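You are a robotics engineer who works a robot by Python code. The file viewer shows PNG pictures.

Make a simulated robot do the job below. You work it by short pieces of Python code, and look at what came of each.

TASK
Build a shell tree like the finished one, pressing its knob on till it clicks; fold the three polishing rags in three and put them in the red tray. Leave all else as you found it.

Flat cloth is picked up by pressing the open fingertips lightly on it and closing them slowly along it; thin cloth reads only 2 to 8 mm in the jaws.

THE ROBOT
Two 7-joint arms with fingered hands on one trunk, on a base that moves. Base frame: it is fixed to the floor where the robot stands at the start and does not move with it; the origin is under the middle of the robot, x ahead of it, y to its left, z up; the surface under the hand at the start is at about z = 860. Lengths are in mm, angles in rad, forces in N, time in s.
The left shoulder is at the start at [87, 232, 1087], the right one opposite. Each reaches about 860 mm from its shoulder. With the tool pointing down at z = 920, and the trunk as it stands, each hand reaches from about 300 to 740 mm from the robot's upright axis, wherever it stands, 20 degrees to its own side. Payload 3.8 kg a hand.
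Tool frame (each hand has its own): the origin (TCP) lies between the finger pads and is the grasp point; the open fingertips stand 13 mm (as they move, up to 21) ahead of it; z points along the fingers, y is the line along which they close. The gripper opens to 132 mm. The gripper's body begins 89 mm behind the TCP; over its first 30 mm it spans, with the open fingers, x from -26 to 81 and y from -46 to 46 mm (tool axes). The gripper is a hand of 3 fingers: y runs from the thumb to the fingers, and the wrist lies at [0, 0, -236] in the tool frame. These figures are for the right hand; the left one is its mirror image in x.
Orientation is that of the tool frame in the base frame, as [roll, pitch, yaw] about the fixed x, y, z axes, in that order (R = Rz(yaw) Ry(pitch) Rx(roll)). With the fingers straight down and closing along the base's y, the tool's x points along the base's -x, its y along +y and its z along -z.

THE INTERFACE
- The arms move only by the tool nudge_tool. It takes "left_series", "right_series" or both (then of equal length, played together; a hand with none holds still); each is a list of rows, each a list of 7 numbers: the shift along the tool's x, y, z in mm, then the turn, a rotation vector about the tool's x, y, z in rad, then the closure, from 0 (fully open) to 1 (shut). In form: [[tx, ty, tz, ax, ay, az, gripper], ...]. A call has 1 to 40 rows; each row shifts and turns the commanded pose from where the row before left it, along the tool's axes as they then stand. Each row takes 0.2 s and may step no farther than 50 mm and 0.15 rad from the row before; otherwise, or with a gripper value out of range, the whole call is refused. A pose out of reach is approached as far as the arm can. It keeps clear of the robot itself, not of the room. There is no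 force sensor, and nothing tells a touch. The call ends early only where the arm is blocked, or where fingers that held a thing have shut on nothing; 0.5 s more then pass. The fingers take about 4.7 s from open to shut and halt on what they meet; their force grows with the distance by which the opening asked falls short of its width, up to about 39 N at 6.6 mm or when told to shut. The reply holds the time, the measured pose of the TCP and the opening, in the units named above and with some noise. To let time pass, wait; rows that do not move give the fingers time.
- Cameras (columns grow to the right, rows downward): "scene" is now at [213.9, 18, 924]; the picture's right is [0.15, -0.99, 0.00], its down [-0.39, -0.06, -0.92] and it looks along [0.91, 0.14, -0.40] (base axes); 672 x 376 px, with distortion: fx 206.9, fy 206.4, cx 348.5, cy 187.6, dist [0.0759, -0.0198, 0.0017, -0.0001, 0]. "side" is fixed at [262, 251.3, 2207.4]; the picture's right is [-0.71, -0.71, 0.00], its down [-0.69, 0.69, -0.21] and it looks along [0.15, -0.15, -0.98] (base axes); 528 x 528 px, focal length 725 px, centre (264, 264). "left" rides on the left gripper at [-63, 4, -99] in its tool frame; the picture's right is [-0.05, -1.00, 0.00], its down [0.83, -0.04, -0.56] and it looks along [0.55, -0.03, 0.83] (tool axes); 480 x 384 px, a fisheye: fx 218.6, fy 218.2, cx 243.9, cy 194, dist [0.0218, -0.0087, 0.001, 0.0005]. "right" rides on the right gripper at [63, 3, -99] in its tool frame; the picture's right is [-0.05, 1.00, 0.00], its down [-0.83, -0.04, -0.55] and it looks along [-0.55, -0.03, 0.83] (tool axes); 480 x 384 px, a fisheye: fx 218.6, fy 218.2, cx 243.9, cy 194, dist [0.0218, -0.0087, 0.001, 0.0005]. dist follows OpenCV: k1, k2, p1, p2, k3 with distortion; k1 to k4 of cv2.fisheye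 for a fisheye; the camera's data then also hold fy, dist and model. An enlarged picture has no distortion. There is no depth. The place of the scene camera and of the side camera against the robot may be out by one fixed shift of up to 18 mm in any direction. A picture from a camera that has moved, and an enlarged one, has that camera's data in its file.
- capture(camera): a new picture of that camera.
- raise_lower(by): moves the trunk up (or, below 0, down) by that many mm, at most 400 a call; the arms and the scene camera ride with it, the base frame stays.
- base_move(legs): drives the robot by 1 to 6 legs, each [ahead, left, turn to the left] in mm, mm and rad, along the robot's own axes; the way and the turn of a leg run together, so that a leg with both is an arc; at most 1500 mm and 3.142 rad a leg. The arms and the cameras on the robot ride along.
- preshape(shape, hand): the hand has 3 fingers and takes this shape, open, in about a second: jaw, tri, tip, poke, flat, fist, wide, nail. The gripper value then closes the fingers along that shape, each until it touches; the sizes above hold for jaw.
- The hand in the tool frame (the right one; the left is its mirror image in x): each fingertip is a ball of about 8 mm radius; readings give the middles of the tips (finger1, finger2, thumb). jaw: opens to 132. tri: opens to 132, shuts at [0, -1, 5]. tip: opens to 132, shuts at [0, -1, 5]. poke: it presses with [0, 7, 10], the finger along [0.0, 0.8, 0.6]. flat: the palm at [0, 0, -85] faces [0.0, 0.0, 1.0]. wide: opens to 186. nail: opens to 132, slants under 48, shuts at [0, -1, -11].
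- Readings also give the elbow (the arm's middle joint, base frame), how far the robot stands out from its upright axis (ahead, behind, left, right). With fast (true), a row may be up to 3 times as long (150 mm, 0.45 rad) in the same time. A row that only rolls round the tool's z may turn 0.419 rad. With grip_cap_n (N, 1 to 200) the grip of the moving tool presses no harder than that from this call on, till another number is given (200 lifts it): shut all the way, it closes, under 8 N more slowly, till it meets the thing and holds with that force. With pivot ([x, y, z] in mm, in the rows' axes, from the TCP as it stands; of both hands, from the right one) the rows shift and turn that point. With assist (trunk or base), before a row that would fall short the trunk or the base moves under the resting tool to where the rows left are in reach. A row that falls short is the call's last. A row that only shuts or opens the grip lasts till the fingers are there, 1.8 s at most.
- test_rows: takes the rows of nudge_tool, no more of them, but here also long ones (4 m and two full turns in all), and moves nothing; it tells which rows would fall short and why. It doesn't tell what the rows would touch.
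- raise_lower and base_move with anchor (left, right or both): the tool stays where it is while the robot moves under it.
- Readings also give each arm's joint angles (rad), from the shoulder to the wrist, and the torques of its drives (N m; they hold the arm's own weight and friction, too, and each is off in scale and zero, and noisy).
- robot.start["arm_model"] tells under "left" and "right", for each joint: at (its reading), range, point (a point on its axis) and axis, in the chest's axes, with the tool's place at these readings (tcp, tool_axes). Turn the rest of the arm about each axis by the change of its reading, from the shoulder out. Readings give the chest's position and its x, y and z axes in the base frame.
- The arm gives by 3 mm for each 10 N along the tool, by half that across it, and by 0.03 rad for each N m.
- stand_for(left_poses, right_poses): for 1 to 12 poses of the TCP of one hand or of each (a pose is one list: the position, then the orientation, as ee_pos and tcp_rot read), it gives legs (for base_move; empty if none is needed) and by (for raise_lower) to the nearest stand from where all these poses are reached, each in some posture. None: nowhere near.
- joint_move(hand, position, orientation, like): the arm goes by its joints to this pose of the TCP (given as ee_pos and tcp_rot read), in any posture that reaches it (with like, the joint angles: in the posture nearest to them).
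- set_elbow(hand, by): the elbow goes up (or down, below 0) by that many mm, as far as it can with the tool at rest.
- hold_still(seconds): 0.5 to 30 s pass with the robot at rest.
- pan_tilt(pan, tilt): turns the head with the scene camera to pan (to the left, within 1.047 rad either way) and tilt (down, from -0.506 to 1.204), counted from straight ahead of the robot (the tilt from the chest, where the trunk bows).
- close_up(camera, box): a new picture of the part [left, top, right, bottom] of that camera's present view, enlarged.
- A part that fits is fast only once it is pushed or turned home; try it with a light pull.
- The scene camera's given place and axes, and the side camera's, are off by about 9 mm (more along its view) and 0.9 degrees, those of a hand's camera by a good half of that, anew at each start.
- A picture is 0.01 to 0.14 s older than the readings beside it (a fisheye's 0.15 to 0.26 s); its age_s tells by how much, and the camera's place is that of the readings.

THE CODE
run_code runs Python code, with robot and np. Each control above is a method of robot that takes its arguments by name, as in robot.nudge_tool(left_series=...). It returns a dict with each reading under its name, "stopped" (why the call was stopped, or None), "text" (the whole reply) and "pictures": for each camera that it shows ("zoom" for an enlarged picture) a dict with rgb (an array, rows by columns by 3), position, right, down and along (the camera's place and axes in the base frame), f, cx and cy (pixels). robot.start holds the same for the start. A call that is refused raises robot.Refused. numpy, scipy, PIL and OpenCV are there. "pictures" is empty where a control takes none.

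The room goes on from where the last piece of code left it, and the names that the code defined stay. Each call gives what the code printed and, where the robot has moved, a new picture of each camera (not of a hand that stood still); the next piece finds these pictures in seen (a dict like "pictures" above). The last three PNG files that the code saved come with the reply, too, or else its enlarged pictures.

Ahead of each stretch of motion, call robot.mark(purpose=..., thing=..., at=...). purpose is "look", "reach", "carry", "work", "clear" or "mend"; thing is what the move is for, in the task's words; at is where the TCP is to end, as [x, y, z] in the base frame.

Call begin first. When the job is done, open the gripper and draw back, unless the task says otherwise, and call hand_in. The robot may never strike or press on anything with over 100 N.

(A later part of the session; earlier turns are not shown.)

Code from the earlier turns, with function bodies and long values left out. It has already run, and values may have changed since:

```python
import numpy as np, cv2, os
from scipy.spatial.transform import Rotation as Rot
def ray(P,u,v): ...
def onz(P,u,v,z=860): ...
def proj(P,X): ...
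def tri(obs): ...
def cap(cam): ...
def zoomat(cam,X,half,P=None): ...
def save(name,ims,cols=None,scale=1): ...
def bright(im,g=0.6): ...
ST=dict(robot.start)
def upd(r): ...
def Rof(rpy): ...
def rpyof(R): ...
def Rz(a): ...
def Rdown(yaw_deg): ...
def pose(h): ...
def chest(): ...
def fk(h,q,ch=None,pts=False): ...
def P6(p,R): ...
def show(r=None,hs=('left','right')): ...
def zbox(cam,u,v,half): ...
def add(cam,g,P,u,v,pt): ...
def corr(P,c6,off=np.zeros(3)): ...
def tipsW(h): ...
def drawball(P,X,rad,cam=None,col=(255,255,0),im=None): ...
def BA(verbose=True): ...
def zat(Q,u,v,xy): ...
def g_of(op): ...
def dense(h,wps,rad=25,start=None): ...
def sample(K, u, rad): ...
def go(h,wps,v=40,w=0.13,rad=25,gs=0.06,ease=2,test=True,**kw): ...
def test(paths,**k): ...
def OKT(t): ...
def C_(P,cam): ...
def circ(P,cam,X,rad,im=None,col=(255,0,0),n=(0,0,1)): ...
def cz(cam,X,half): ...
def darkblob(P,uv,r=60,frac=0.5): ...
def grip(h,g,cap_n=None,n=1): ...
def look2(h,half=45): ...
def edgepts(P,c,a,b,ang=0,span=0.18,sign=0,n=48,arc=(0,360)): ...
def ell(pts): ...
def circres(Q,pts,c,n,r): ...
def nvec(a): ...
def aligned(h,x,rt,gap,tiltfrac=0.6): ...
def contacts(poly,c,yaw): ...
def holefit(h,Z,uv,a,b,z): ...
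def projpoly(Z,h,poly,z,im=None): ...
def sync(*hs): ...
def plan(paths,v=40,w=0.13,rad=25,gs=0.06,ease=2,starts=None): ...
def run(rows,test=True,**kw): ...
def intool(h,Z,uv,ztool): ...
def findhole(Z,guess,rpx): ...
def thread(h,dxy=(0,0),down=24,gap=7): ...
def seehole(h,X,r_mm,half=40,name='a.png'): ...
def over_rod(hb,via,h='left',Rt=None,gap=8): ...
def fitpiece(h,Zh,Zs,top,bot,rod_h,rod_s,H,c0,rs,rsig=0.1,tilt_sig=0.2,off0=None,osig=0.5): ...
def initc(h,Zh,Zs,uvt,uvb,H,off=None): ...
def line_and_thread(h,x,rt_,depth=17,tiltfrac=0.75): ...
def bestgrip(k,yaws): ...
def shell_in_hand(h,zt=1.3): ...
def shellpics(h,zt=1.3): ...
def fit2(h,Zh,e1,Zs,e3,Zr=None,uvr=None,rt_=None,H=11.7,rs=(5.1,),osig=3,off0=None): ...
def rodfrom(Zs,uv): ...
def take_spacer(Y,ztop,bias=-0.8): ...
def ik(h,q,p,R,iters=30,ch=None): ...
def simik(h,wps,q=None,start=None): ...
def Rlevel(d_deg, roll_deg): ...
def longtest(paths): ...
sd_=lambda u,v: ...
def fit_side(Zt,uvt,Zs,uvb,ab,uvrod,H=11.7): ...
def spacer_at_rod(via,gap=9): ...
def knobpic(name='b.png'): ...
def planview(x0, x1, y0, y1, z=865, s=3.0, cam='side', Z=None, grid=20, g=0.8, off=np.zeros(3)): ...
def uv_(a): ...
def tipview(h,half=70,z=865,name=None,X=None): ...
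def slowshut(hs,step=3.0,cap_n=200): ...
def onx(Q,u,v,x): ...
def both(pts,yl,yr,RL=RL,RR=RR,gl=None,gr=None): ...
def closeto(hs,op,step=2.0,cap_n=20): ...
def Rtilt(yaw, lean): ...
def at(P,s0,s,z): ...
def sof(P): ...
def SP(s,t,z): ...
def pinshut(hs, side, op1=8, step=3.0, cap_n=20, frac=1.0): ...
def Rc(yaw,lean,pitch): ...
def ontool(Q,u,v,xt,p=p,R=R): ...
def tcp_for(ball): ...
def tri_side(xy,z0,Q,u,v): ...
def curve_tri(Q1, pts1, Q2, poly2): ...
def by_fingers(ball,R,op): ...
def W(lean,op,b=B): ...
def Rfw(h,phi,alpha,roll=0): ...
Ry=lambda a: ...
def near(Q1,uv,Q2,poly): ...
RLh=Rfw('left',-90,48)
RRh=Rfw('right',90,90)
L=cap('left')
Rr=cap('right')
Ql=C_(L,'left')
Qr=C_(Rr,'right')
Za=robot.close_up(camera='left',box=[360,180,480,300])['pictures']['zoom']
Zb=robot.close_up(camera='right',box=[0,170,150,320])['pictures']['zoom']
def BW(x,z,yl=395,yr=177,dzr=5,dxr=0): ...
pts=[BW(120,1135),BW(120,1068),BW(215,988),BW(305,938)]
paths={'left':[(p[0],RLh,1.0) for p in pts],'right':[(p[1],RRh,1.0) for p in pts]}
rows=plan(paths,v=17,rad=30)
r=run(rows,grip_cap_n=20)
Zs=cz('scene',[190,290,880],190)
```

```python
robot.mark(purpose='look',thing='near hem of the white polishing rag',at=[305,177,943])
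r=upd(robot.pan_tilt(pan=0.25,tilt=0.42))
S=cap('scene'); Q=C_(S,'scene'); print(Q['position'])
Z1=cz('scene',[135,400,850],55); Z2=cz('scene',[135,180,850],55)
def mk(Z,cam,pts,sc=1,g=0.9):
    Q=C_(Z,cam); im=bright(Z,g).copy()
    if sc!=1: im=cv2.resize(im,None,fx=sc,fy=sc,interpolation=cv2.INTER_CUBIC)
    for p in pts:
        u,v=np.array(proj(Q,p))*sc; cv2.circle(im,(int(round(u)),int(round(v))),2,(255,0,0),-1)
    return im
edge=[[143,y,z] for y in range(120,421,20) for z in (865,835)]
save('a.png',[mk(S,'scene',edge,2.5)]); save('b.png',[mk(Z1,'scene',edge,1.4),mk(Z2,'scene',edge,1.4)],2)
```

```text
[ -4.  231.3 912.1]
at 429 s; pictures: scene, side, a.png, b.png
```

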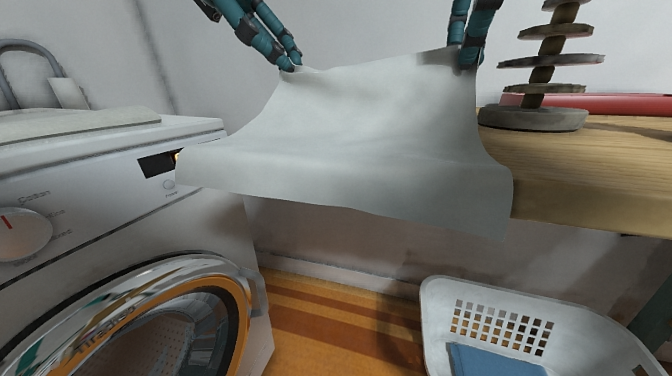

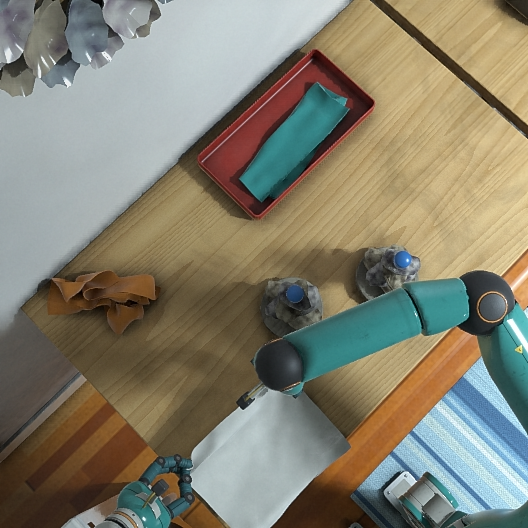

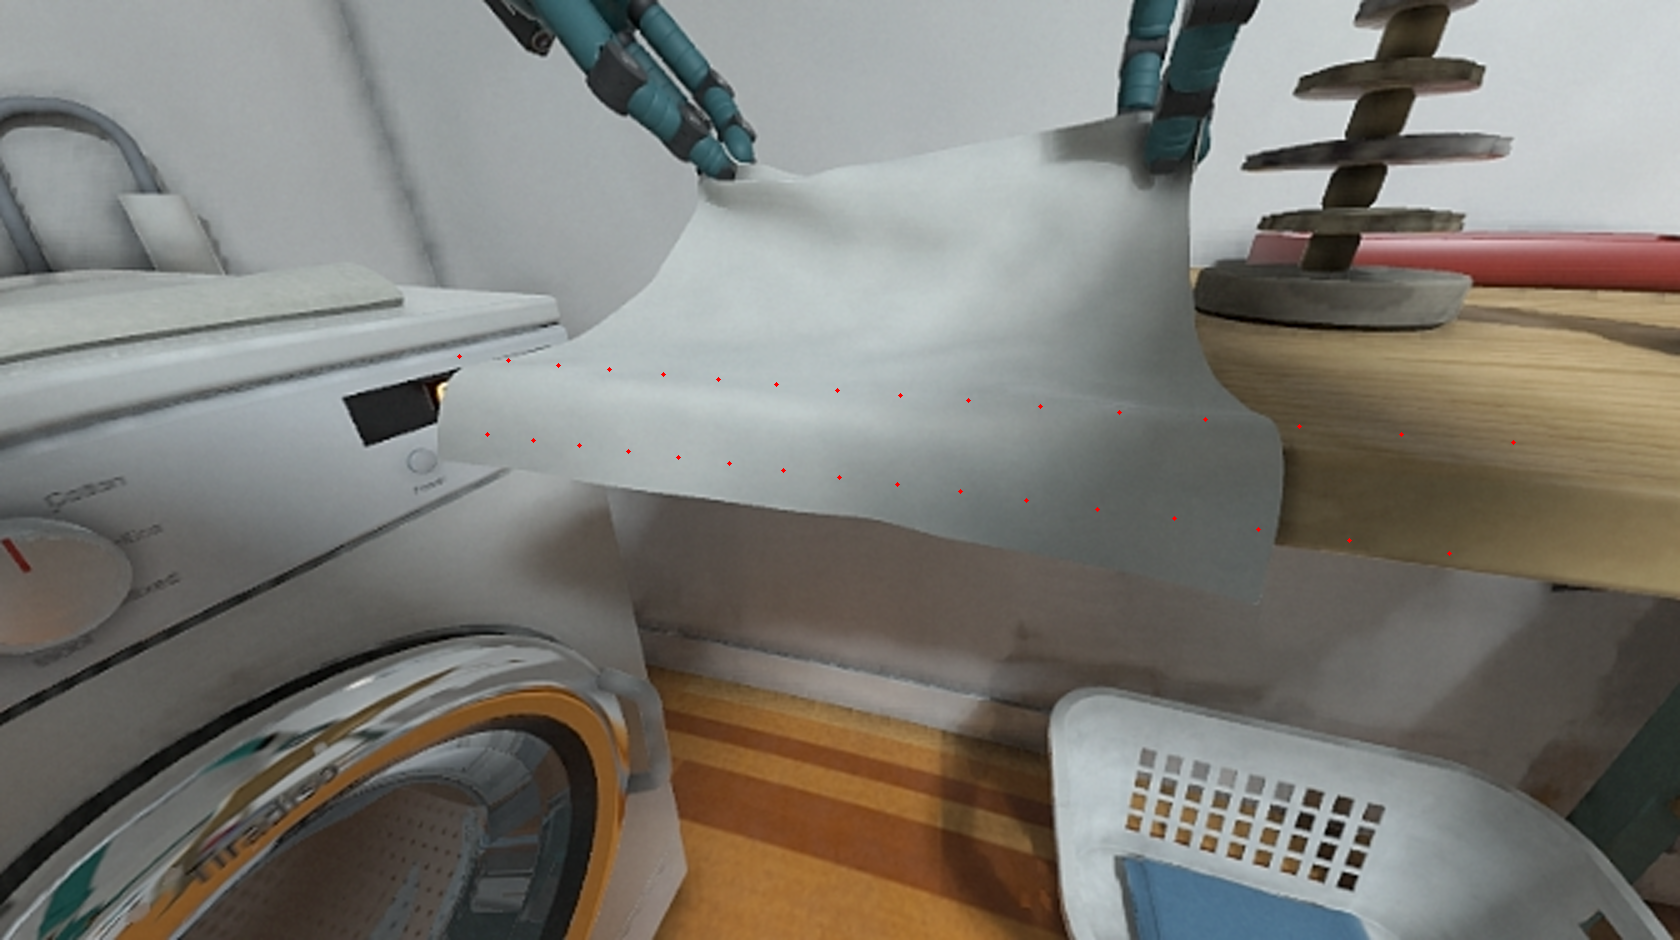

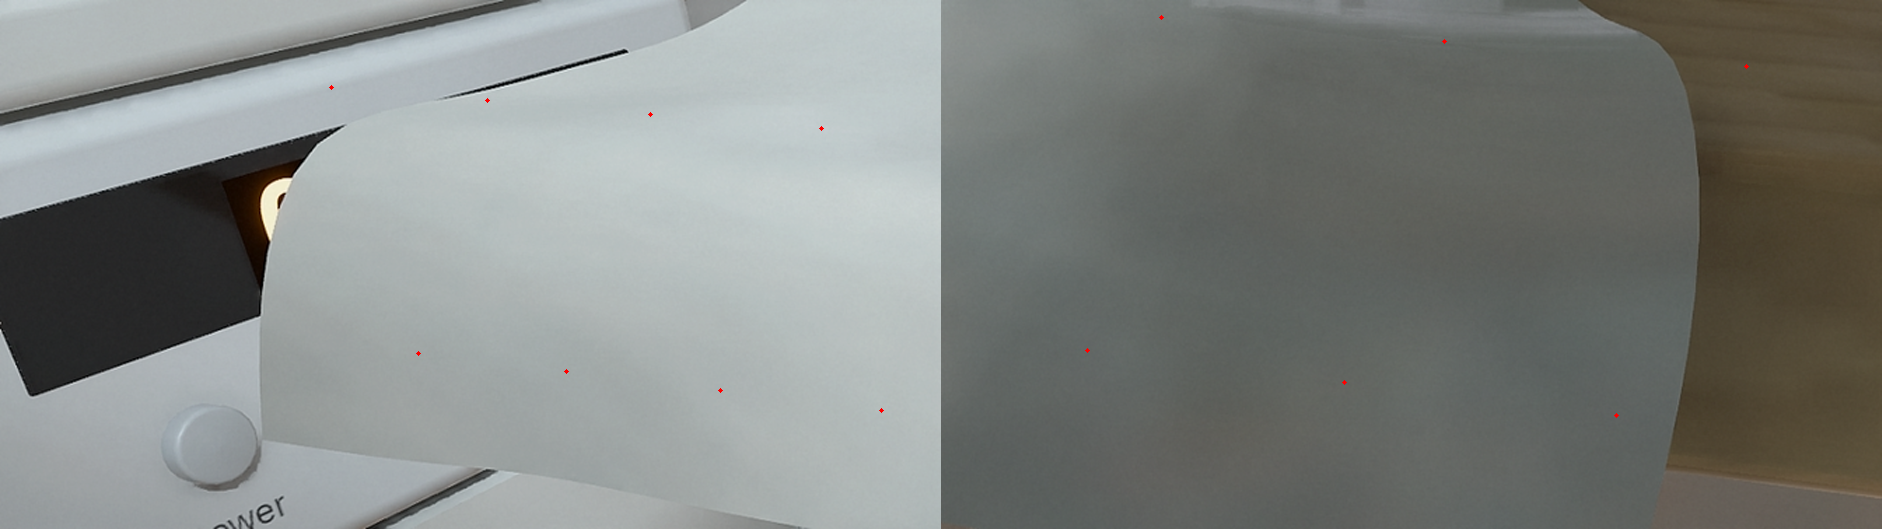

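```python
for uv,x in [((438,460),129),((610,489),130),((870,519),133),((1100,566),127),((1258,603),124)]: print(onx(Q,uv[0]/2.5,uv[1]/2.5,x))
print('table top/bottom edge',onx(Q,1400/2.5,458/2.5,143),onx(Q,1400/2.5,561/2.5,143))
```

```text
[129.  427.8 829.4]
[130.  359.  826.2]
[133.  266.6 826.5]
[127.  199.6 825.8]
[124.  163.5 824.1]
table top/bottom edge [143.  138.1 858.9] [143.  128.2 830.9]
at 429 s; pictures: none, as the robot has not moved
```

```python
robot.mark(purpose='work',thing='white polishing rag: lay it flat on the table',at=[331,177,936])
paths={'left':[(np.array([330,395,931.]),RLh,1.0)],'right':[(np.array([334,177,936.]),RRh,1.0)]}
r=run(plan(paths,v=9),grip_cap_n=20)
S=cap('scene'); Q=C_(S,'scene')
save('a.png',[mk(S,'scene',edge,2.5)]); save('b.png',[planview(80,400,120,460,z=865,s=2.8),planview(80,400,120,460,z=865,s=2.8,cam='left',Z=cap('left'))],2)
```

```text
at 431 s; pictures: scene, right, left, side, a.png, b.png
```

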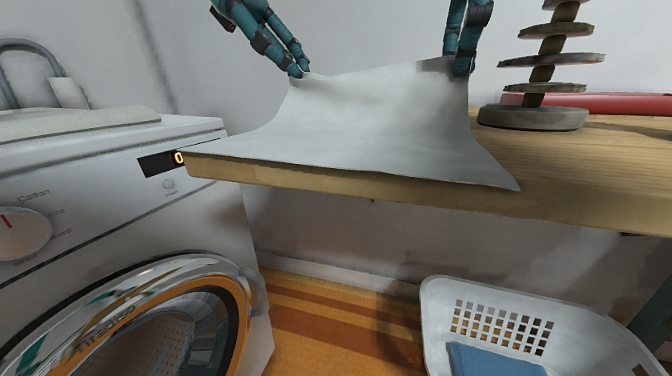

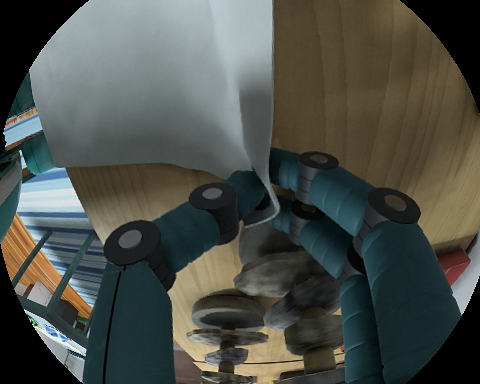

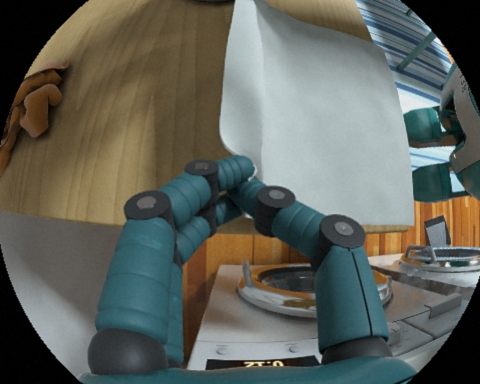

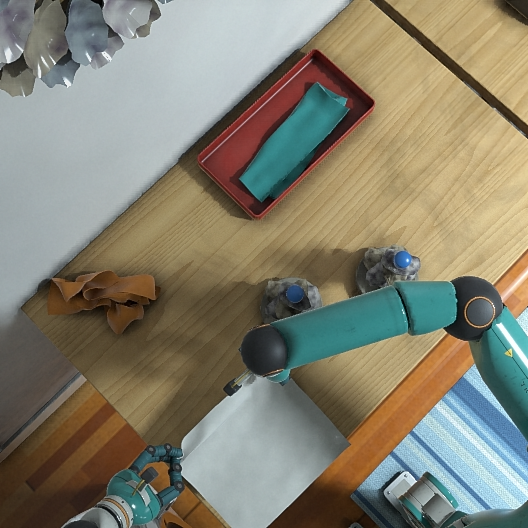

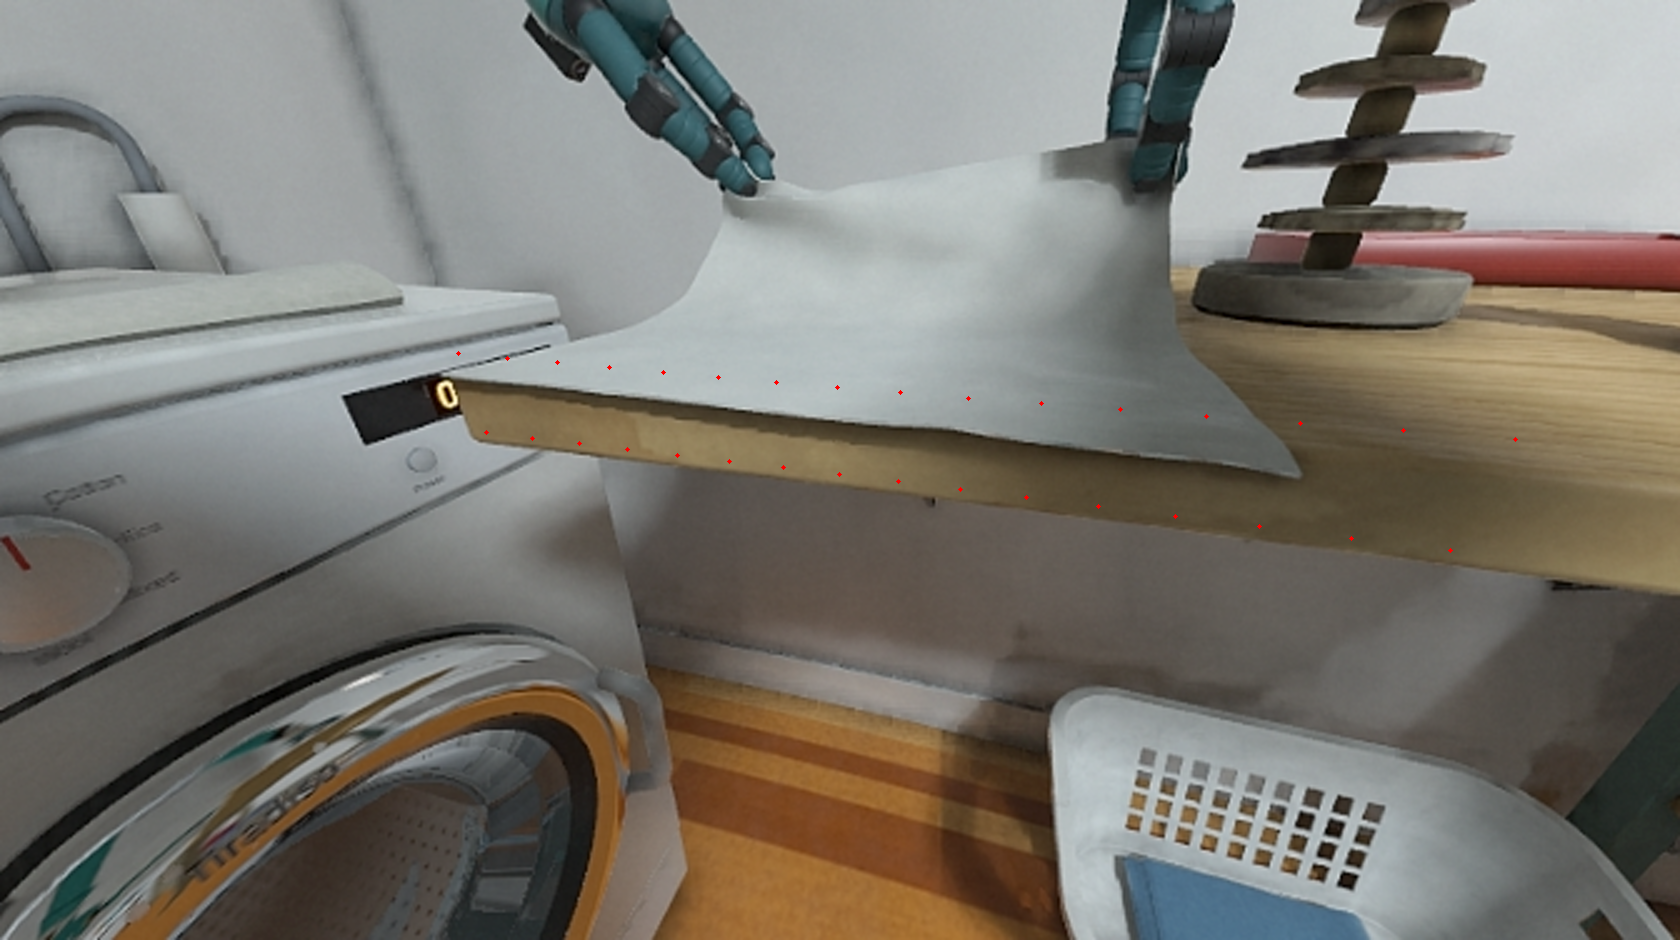

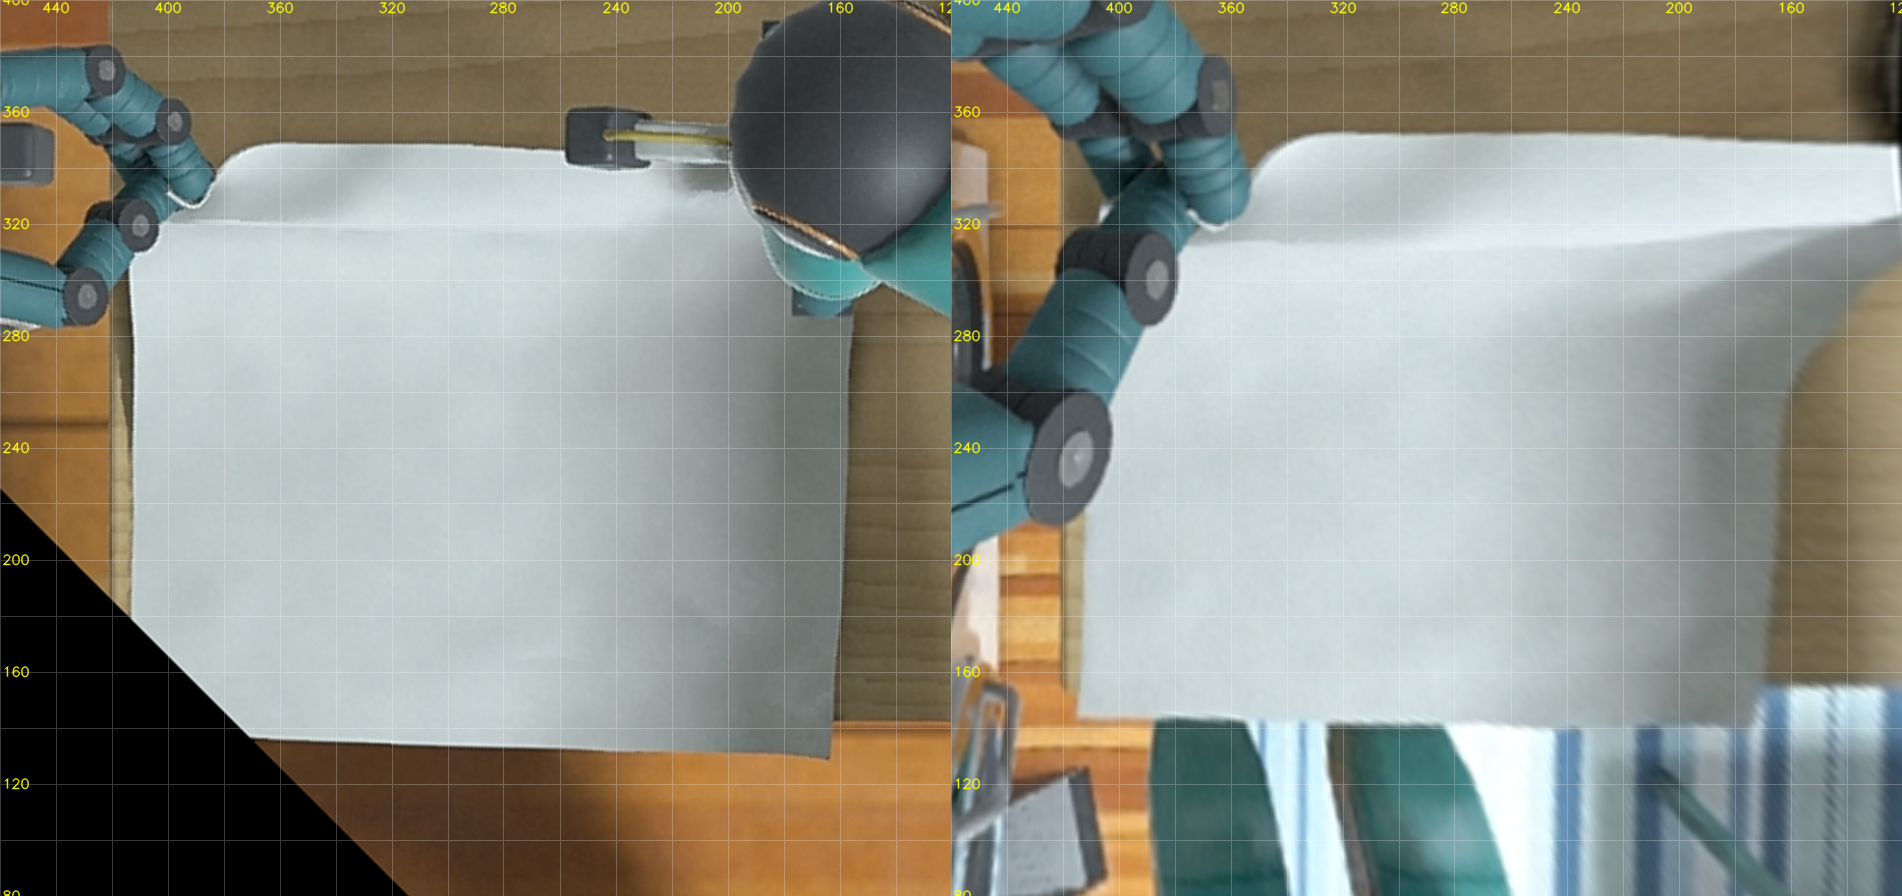

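```python
robot.mark(purpose='work',thing='white polishing rag: fold the first third over',at=[245,177,892])
def Pf(deg): return Rot.from_euler('y',-deg,degrees=True).as_matrix()
arcL=[(305,931,6),(280,921,14),(263,906,21),(253,892,25)]
arcR=[(303,936,6),(276,925,14),(257,908,21),(245,892,25)]
paths={'left':[(np.array([x,395,z],float),Pf(p)@RLh,1.0) for x,z,p in arcL],'right':[(np.array([x,177,z],float),Pf(p)@RRh,1.0) for x,z,p in arcR]}
longtest(paths); simik('left',paths['left'])
rows=plan(paths,v=10,w=0.06,rad=10); print(len(rows['left']))
r=run(rows,grip_cap_n=20); show(r)
Zs=cz('scene',[240,290,885],170)
save('a.png',[bright(Zs,0.9)],1,2); save('b.png',[planview(100,360,120,460,z=875,s=3.2)])
```

```text
every row is in reach
left fingertips at the last pose, as now bent (base frame): [[254.0, 383.0, 898.0], [263.0, 400.0, 884.0], [253.0, 395.0, 892.0]]
right fingertips at the last pose, as now bent (base frame): [[252.0, 189.0, 891.0], [250.0, 165.0, 891.0], [241.0, 177.0, 888.0]]
   [1.84, 1.51, -1.35, 1.75, -0.8, 1.0, -2.74] err 0.000 elbow [  33.3  709.9 1131.7]
   [1.79, 1.63, -1.35, 1.96, -0.88, 0.8, -2.77] err 0.000 elbow [  -0.6  728.4 1136.7]
   [1.73, 1.71, -1.36, 2.1, -0.97, 0.62, -2.79] err 0.000 elbow [ -24.2  738.6 1138.7]
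   [1.68, 1.74, -1.39, 2.18, -1.04, 0.51, -2.81] err 0.000 elbow [ -35.3  742.9 1138.4]
13
stopped: None t 433.7
left [252.4 395.5 892. ] yaw -110.8 tilt 47.6 open 0.0 tips [[-12.2, 3.7, 4.9], [11.3, 6.1, 5.3], [-0.1, 0.2, 1.7]] q [1.67, 1.742, -1.374, 2.176, -1.042, 0.508, -2.805] elbow [-36.0, 742.9, 1138.0]
right [244.4 176.7 891.4] yaw -90.0 tilt 25.1 open 2.4 tips [[11.5, 6.0, 4.7], [-11.8, 3.8, 3.0], [0.3, -4.9, 1.5]] q [2.288, 0.873, -1.614, 2.145, 1.335, -1.353, 1.826] elbow [154.9, -111.1, 1188.1]
base [-229.6, 208.7, 0.004] chest [-187.9, 207.8, 1073.8]
at 434 s; pictures: scene, right, left, side, a.png, b.png
```

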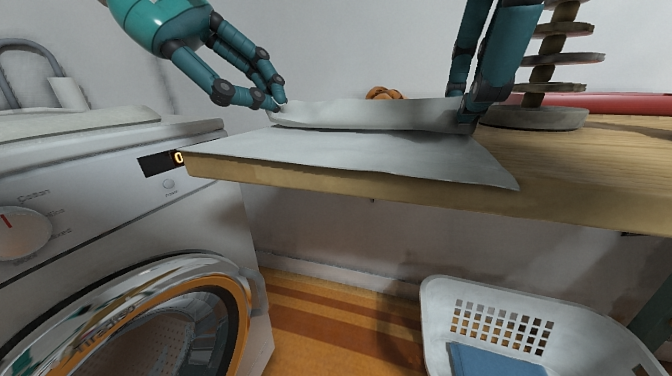

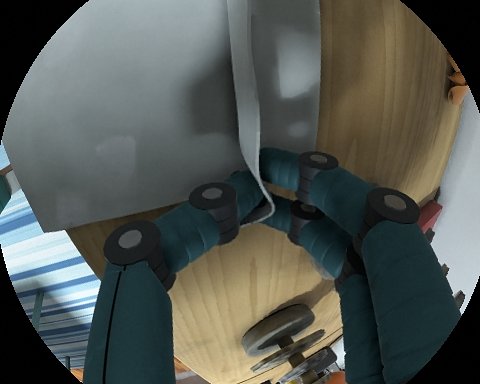

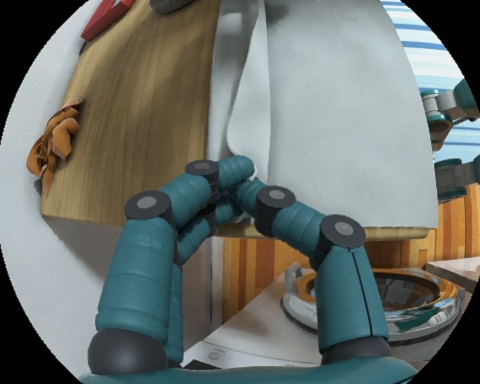

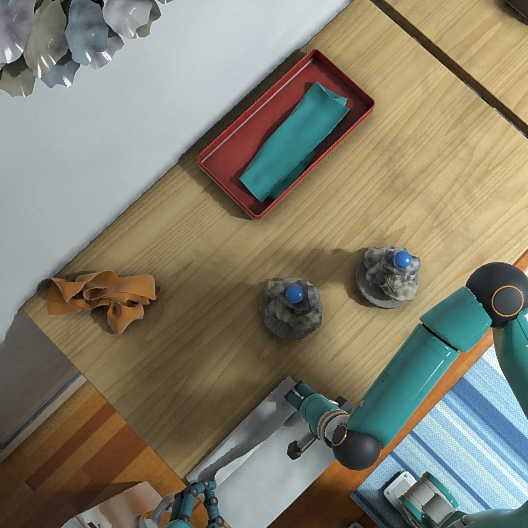

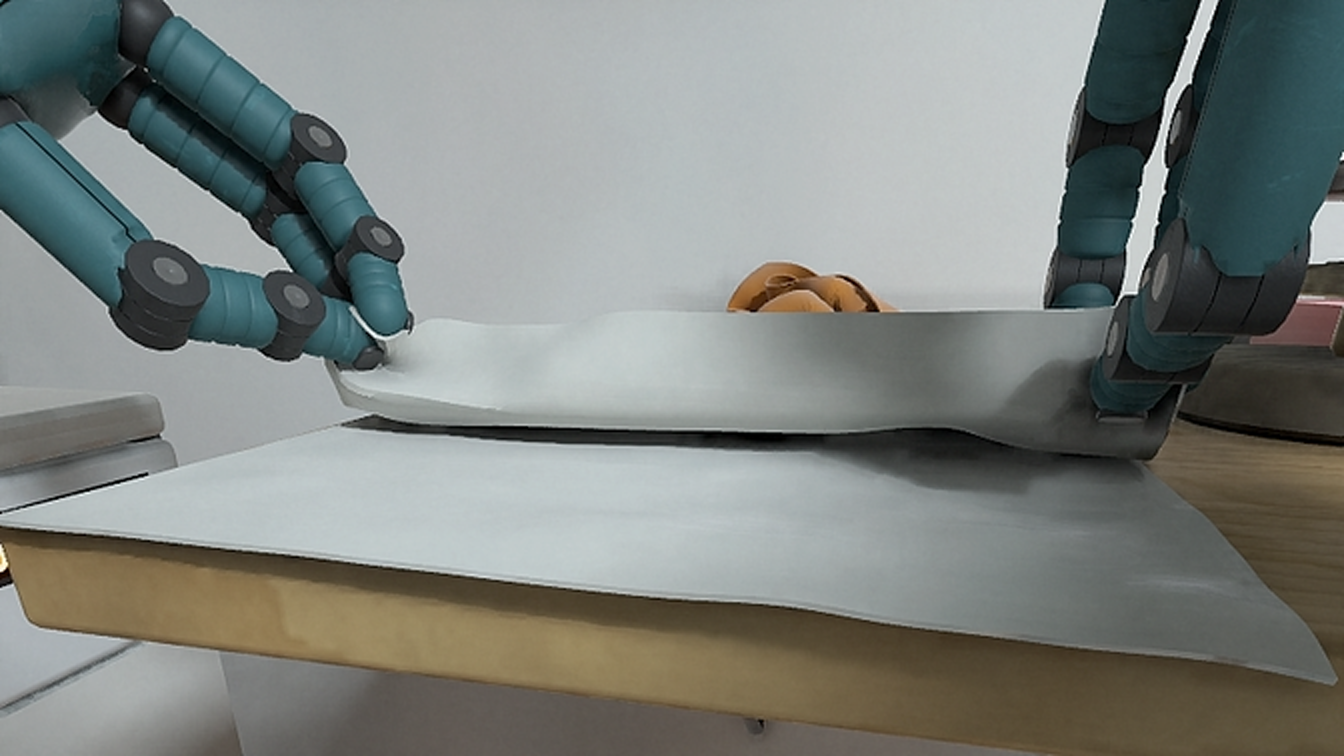

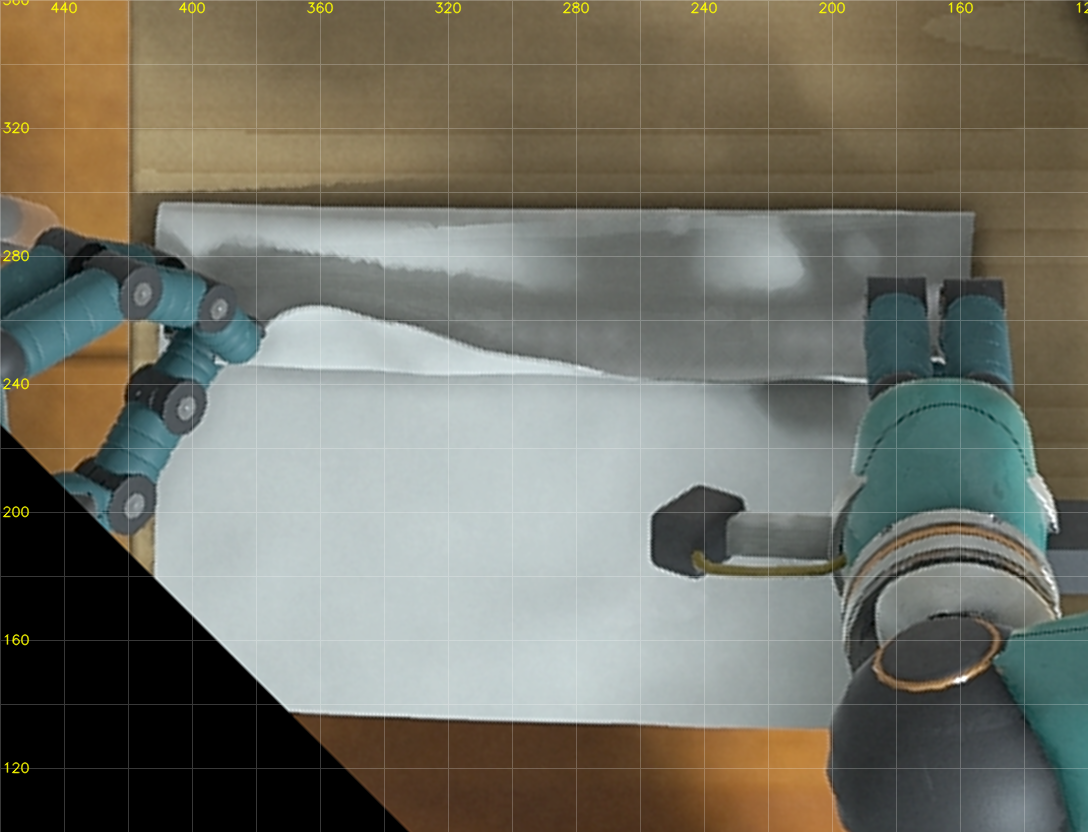

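```python
RS=Pf(27)@Rdown(-90); g32=g_of(32)
relL=[(np.array([243,395,895.]),Pf(25)@RLh,g_of(22)),(np.array([218,396,897.]),Pf(25)@RLh,g32),(np.array([185,397,905.]),Pf(26)@Rfw('left',-90,62),g32),(np.array([140,397,897.]),RS,g32)]
relR=[(np.array([235,177,895.]),Pf(25)@RRh,g_of(22)),(np.array([211,177,897.]),Pf(25)@RRh,g32),(np.array([180,178,903.]),Pf(26)@RRh,g32),(np.array([137,179,897.]),RS,g32)]
longtest({'left':relL+[(np.array([140,397,868.]),RS,g32)],'right':relR+[(np.array([137,179,868.]),RS,g32)]})
simik('left',relL+[(np.array([140,397,868.]),RS,g32)]); simik('right',relR+[(np.array([137,179,868.]),RS,g32)])
```

```text
left hand would fall short: row 4, 5 (row 4: joint 4 at its end (1 is at the shoulder); short by 44.0 mm and 0.471 rad; the last pose is in reach with the trunk moved by 100.0 mm; with assist the robot looks for a place from which the rows are in reach)
left fingertips at the last pose, as now bent (base frame): [[145.0, 385.0, 866.0], [147.0, 409.0, 866.0], [140.0, 397.0, 867.0]]
right fingertips at the last pose, as now bent (base frame): [[144.0, 191.0, 867.0], [142.0, 167.0, 867.0], [134.0, 179.0, 864.0]]
   [1.67, 1.77, -1.38, 2.21, -1.05, 0.5, -2.79] err 0.000 elbow [ -43.5  744.9 1141.5]
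   [1.67, 1.84, -1.38, 2.3, -1.07, 0.47, -2.77] err 0.000 elbow [ -63.1  748.9 1149.5]
   [1.64, 1.86, -1.18, 2.51, -1.62, 0.7, -2.09] err 0.017 elbow [ -71.4  748.9 1157.4]
   [1.29, 1.11, -0.48, 2.51, -1.9, 2.01, -1.54] err 0.257 elbow [ 68.7 674.6 990.9]
   [1.17, 1.08, -0.51, 2.51, -2.06, 2.01, -1.6] err 0.274 elbow [ 53.5 675.3 958.9]
   [2.3, 0.87, -1.61, 2.17, 1.35, -1.37, 1.85] err 0.000 elbow [ 153.7 -109.9 1191.7]
   [2.32, 0.87, -1.6, 2.24, 1.36, -1.39, 1.93] err 0.000 elbow [ 152.9 -106.6 1196.5]
   [2.35, 0.84, -1.58, 2.34, 1.37, -1.43, 2.04] err 0.000 elbow [ 152.   -97.1 1205.3]
   [2.37, 0.77, -1.57, 2.45, 1.36, -1.48, 2.23] err 0.000 elbow [ 155.5  -72.7 1208.9]
   [2.31, 0.73, -1.63, 2.45, 1.26, -1.48, 2.28] err 0.000 elbow [ 164.2  -64.3 1188.8]
at 434 s; pictures: scene, side
```

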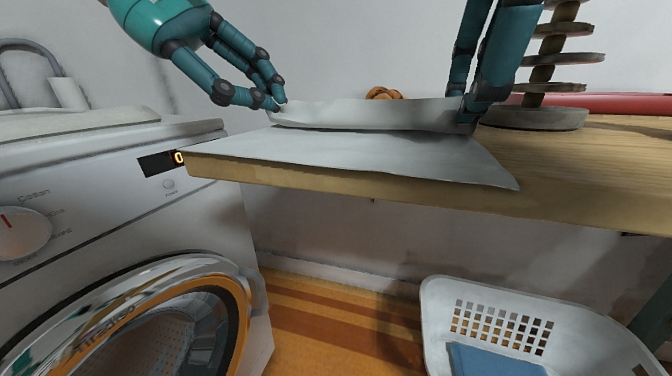

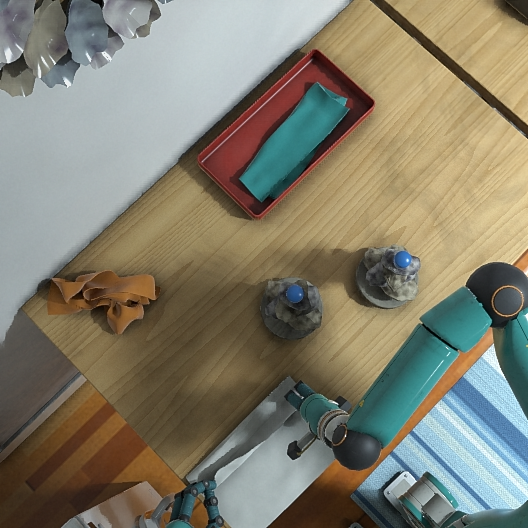

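```python
robot.mark(purpose='clear',thing='white polishing rag: let go of the first fold',at=[208,177,903])
relL=[(np.array([243,395,895.]),Pf(25)@RLh,g_of(20)),(np.array([226,395,896.]),Pf(25)@RLh,g32),(np.array([211,396,903.]),Pf(25)@Rfw('left',-90,51),g32)]
relR=[(np.array([236,177,895.]),Pf(25)@RRh,g_of(20)),(np.array([221,177,896.]),Pf(25)@RRh,g32),(np.array([208,178,903.]),Pf(26)@RRh,g32)]
rows=plan({'left':relL,'right':relR},v=5,gs=0.035,rad=5); print(len(rows['left']))
r=run(rows,grip_cap_n=20); show(r)
Zs=cz('scene',[240,290,885],170)
save('a.png',[bright(Zs,0.9)],1,2); save('b.png',[planview(100,360,120,460,z=875,s=3.2)])
```

```text
14
stopped: None t 437.3
left [210.3 395.6 902.9] yaw -108.9 tilt 45.1 open 30.9 tips [[-11.8, 24.0, 5.9], [11.9, 24.2, 5.8], [-0.1, -25.5, 4.6]] q [1.682, 1.854, -1.349, 2.349, -1.206, 0.517, -2.594] elbow [-67.9, 749.0, 1154.0]
right [208.1 177.3 902.8] yaw -90.0 tilt 26.2 open 30.9 tips [[11.9, 24.4, 5.0], [-12.1, 24.5, 5.2], [0.0, -25.4, 3.8]] q [2.321, 0.866, -1.581, 2.264, 1.346, -1.41, 1.948] elbow [152.0, -105.9, 1197.9]
base [-229.6, 208.7, 0.004] chest [-187.9, 207.7, 1073.8]
at 437 s; pictures: scene, right, left, side, a.png, b.png
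```

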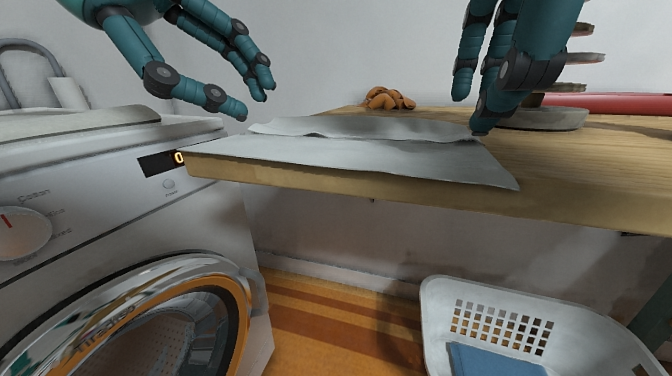

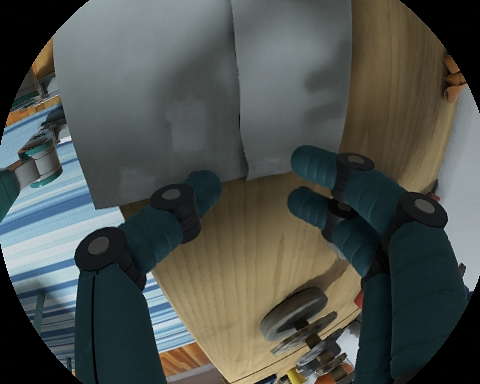

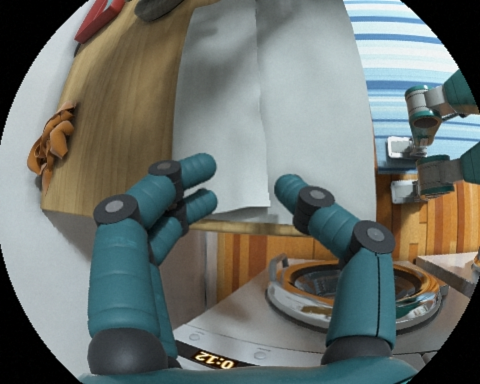

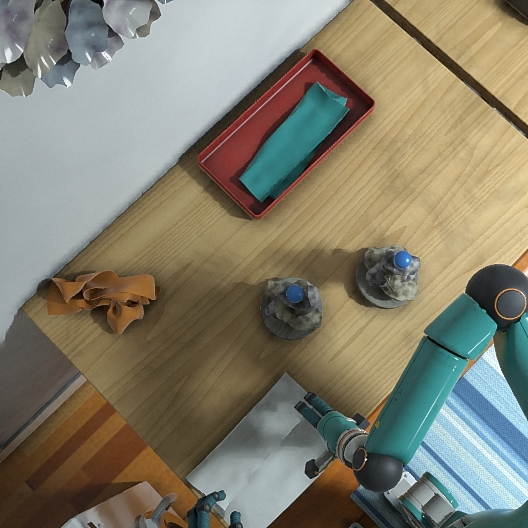

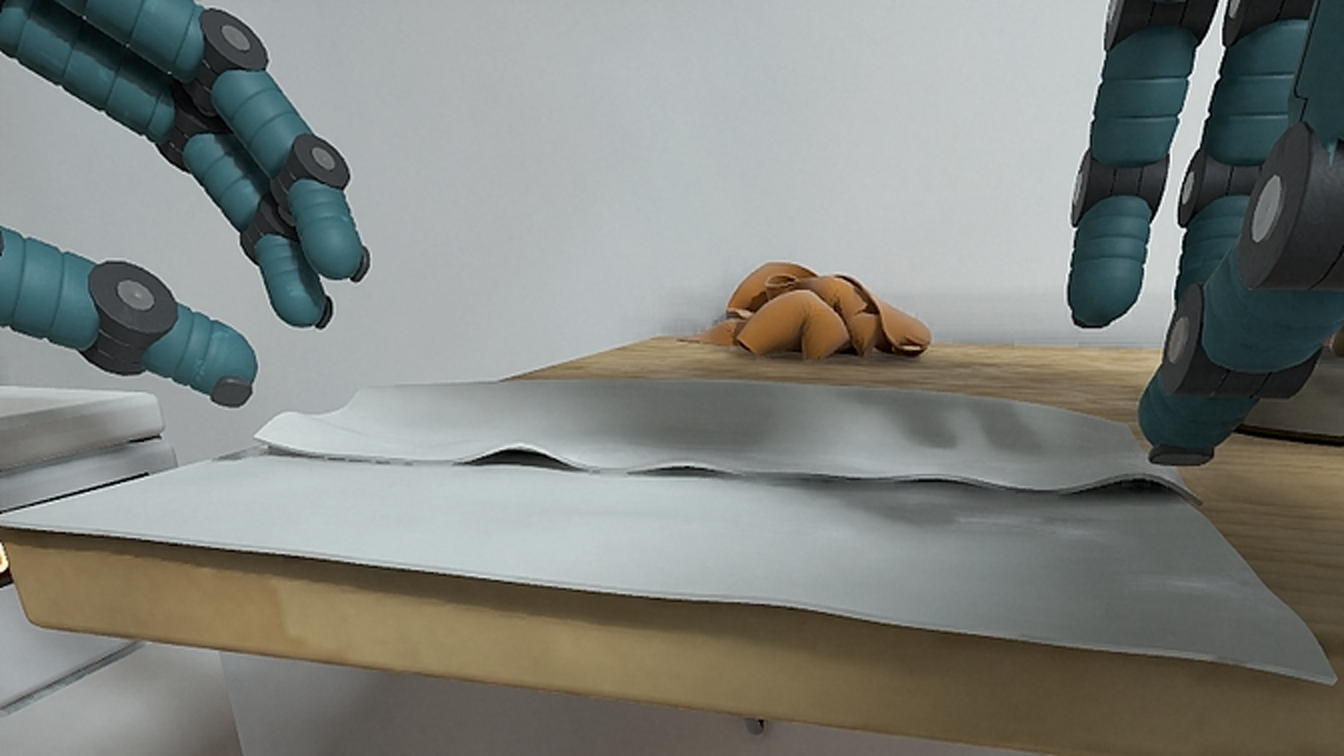

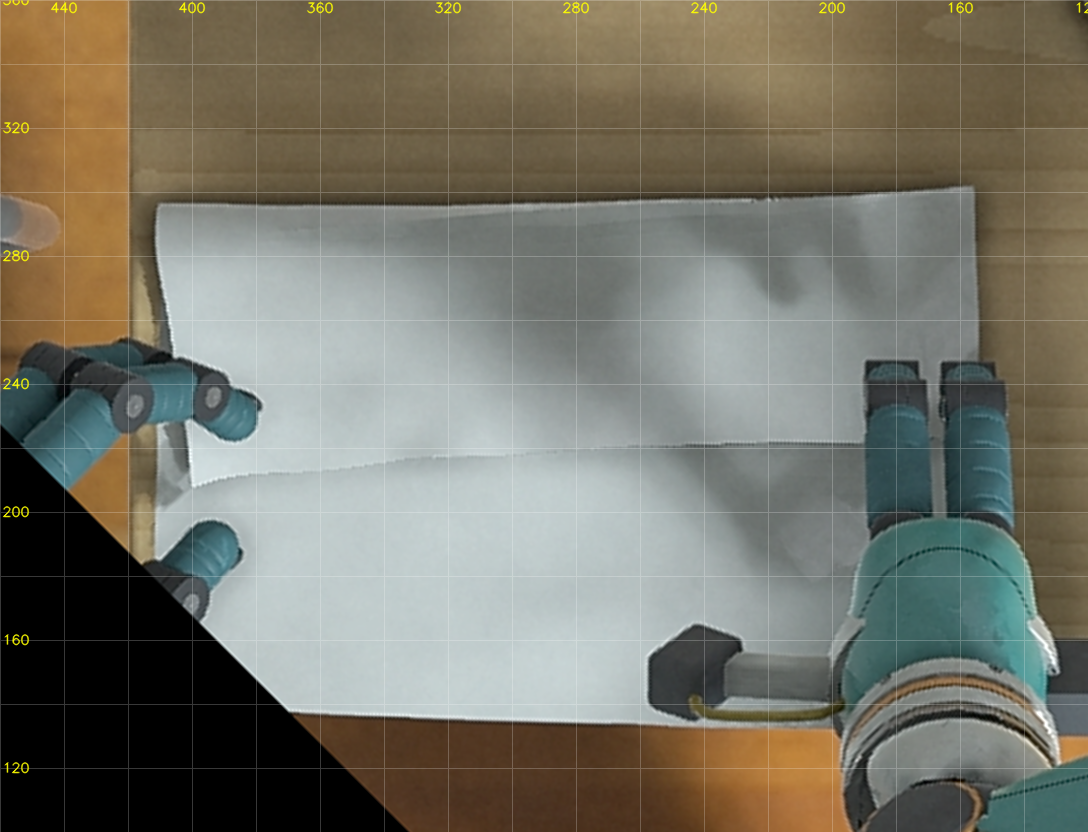

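```python
robot.mark(purpose='reach',thing='near corners of the white polishing rag',at=[137,179,880])
r=upd(robot.base_move(legs=[[-72,0,0]])); sync(); show(r)
paths={'left':[(np.array([139,397,894.]),RS,g32)],'right':[(np.array([134,179,894.]),RS,g32)]}
longtest({h:paths[h]+[(paths[h][0][0]+[0,0,-26],RS,g32)] for h in paths}); simik('left',paths['left'])
```

```text
stopped: None t 438.9
left [140.3 395.7 903.1] yaw -108.9 tilt 45.1 open 30.9 tips [[-11.8, 24.0, 5.9], [11.9, 24.2, 5.8], [-0.1, -25.5, 4.6]] q [1.681, 1.855, -1.349, 2.351, -1.203, 0.517, -2.599] elbow [-139.0, 749.2, 1154.1]
right [138.3 178.2 902.7] yaw -89.9 tilt 26.1 open 30.9 tips [[11.9, 24.4, 5.0], [-12.1, 24.5, 5.2], [0.0, -25.4, 3.8]] q [2.321, 0.864, -1.581, 2.262, 1.347, -1.41, 1.948] elbow [83.1, -105.9, 1198.0]
base [-299.1, 205.8, 0.008] chest [-257.2, 207.3, 1073.7]
every row is in reach
left fingertips at the last pose, as now bent (base frame): [[163.0, 385.0, 873.0], [163.0, 409.0, 873.0], [118.0, 397.0, 853.0]]
right fingertips at the last pose, as now bent (base frame): [[157.0, 191.0, 875.0], [157.0, 167.0, 875.0], [113.0, 179.0, 853.0]]
   [1.88, 1.42, -1.26, 2.51, -1.91, 1.45, -1.57] err 0.003 elbow [ -12.2  691.5 1132.8]
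at 439 s; pictures: scene, right, left, side
```

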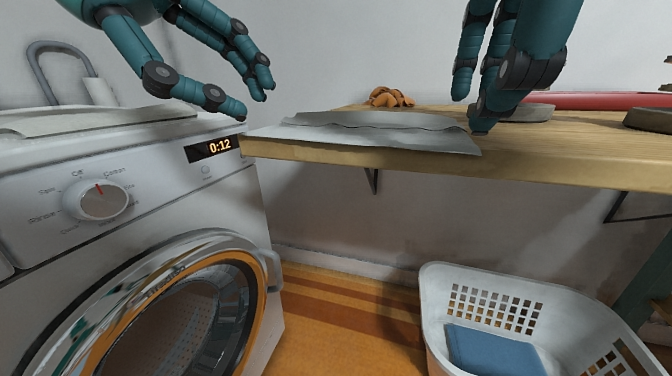

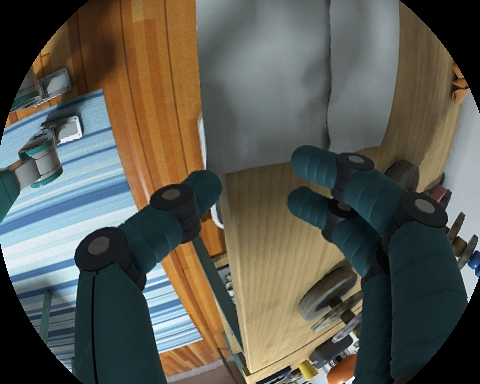

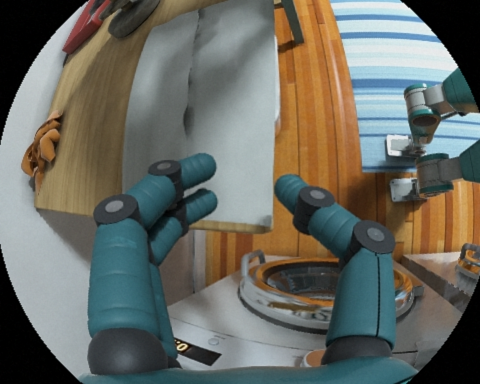

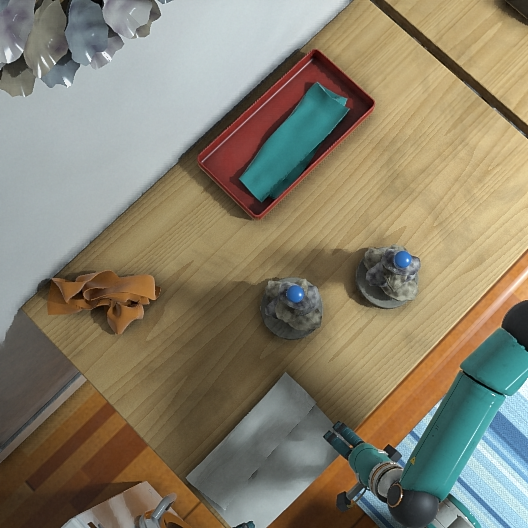

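```python
RSl=Pf(24)@Rdown(-90); RSr=RS; g36=g_of(36)
paths={'left':[(np.array([140,397,893.]),RSl,g36)],'right':[(np.array([134,179,893.]),RSr,g32)]}
r=run(plan(paths,v=10,w=0.12)); show(r)
Zl=cz('left',[140,400,867],75); Zr=cz('right',[140,175,867],75)
pl=planview(100,200,350,440,z=866,s=8,cam='left',Z=Zl,grid=10); pr=planview(100,200,135,225,z=866,s=8,cam='right',Z=Zr,grid=10)
save('a.png',[pl,pr],2)
Z1=cz('scene',[135,400,870],50); Z2=cz('scene',[135,180,870],50)
tl=tipsW('left'); tr=tipsW('right'); print(tl,tr)
save('b.png',[mk(Z1,'scene',tl+edge,1.4),mk(Z2,'scene',tr+edge,1.4)],2)
save('c.png',[mk(Zl,'left',tl+[[143,y,865] for y in range(350,421,10)],1.9),mk(Zr,'right',tr+[[143,y,865] for y in range(130,221,10)],1.9)],2)
```

```text
stopped: None t 440.9
left [140.2 397.3 893.6] yaw -89.8 tilt 24.1 open 34.0 tips [[-12.5, 26.7, 5.3], [11.4, 24.9, 5.8], [-0.9, -26.7, 3.9]] q [1.936, 1.421, -1.307, 2.468, -1.848, 1.421, -1.6] elbow [-13.1, 688.9, 1141.1]
right [132.7 178.5 893.2] yaw -89.9 tilt 26.8 open 30.9 tips [[11.9, 24.4, 5.0], [-12.1, 24.5, 5.2], [0.0, -25.4, 3.8]] q [2.307, 0.84, -1.597, 2.281, 1.309, -1.421, 1.99] elbow [85.8, -100.0, 1194.0]
base [-299.4, 205.8, 0.008] chest [-258.1, 207.4, 1074.3]
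[array([166.8, 384.9, 899.7]), array([165.3, 408.8, 898.4]), array([117.4, 396.3, 879.1])] [array([156.7, 190.5, 899.7]), array([156.9, 166.5, 899.6]), array([111.7, 178.4, 878.4])]
at 441 s; pictures: scene, right, left, side, a.png, b.png, c.png
```

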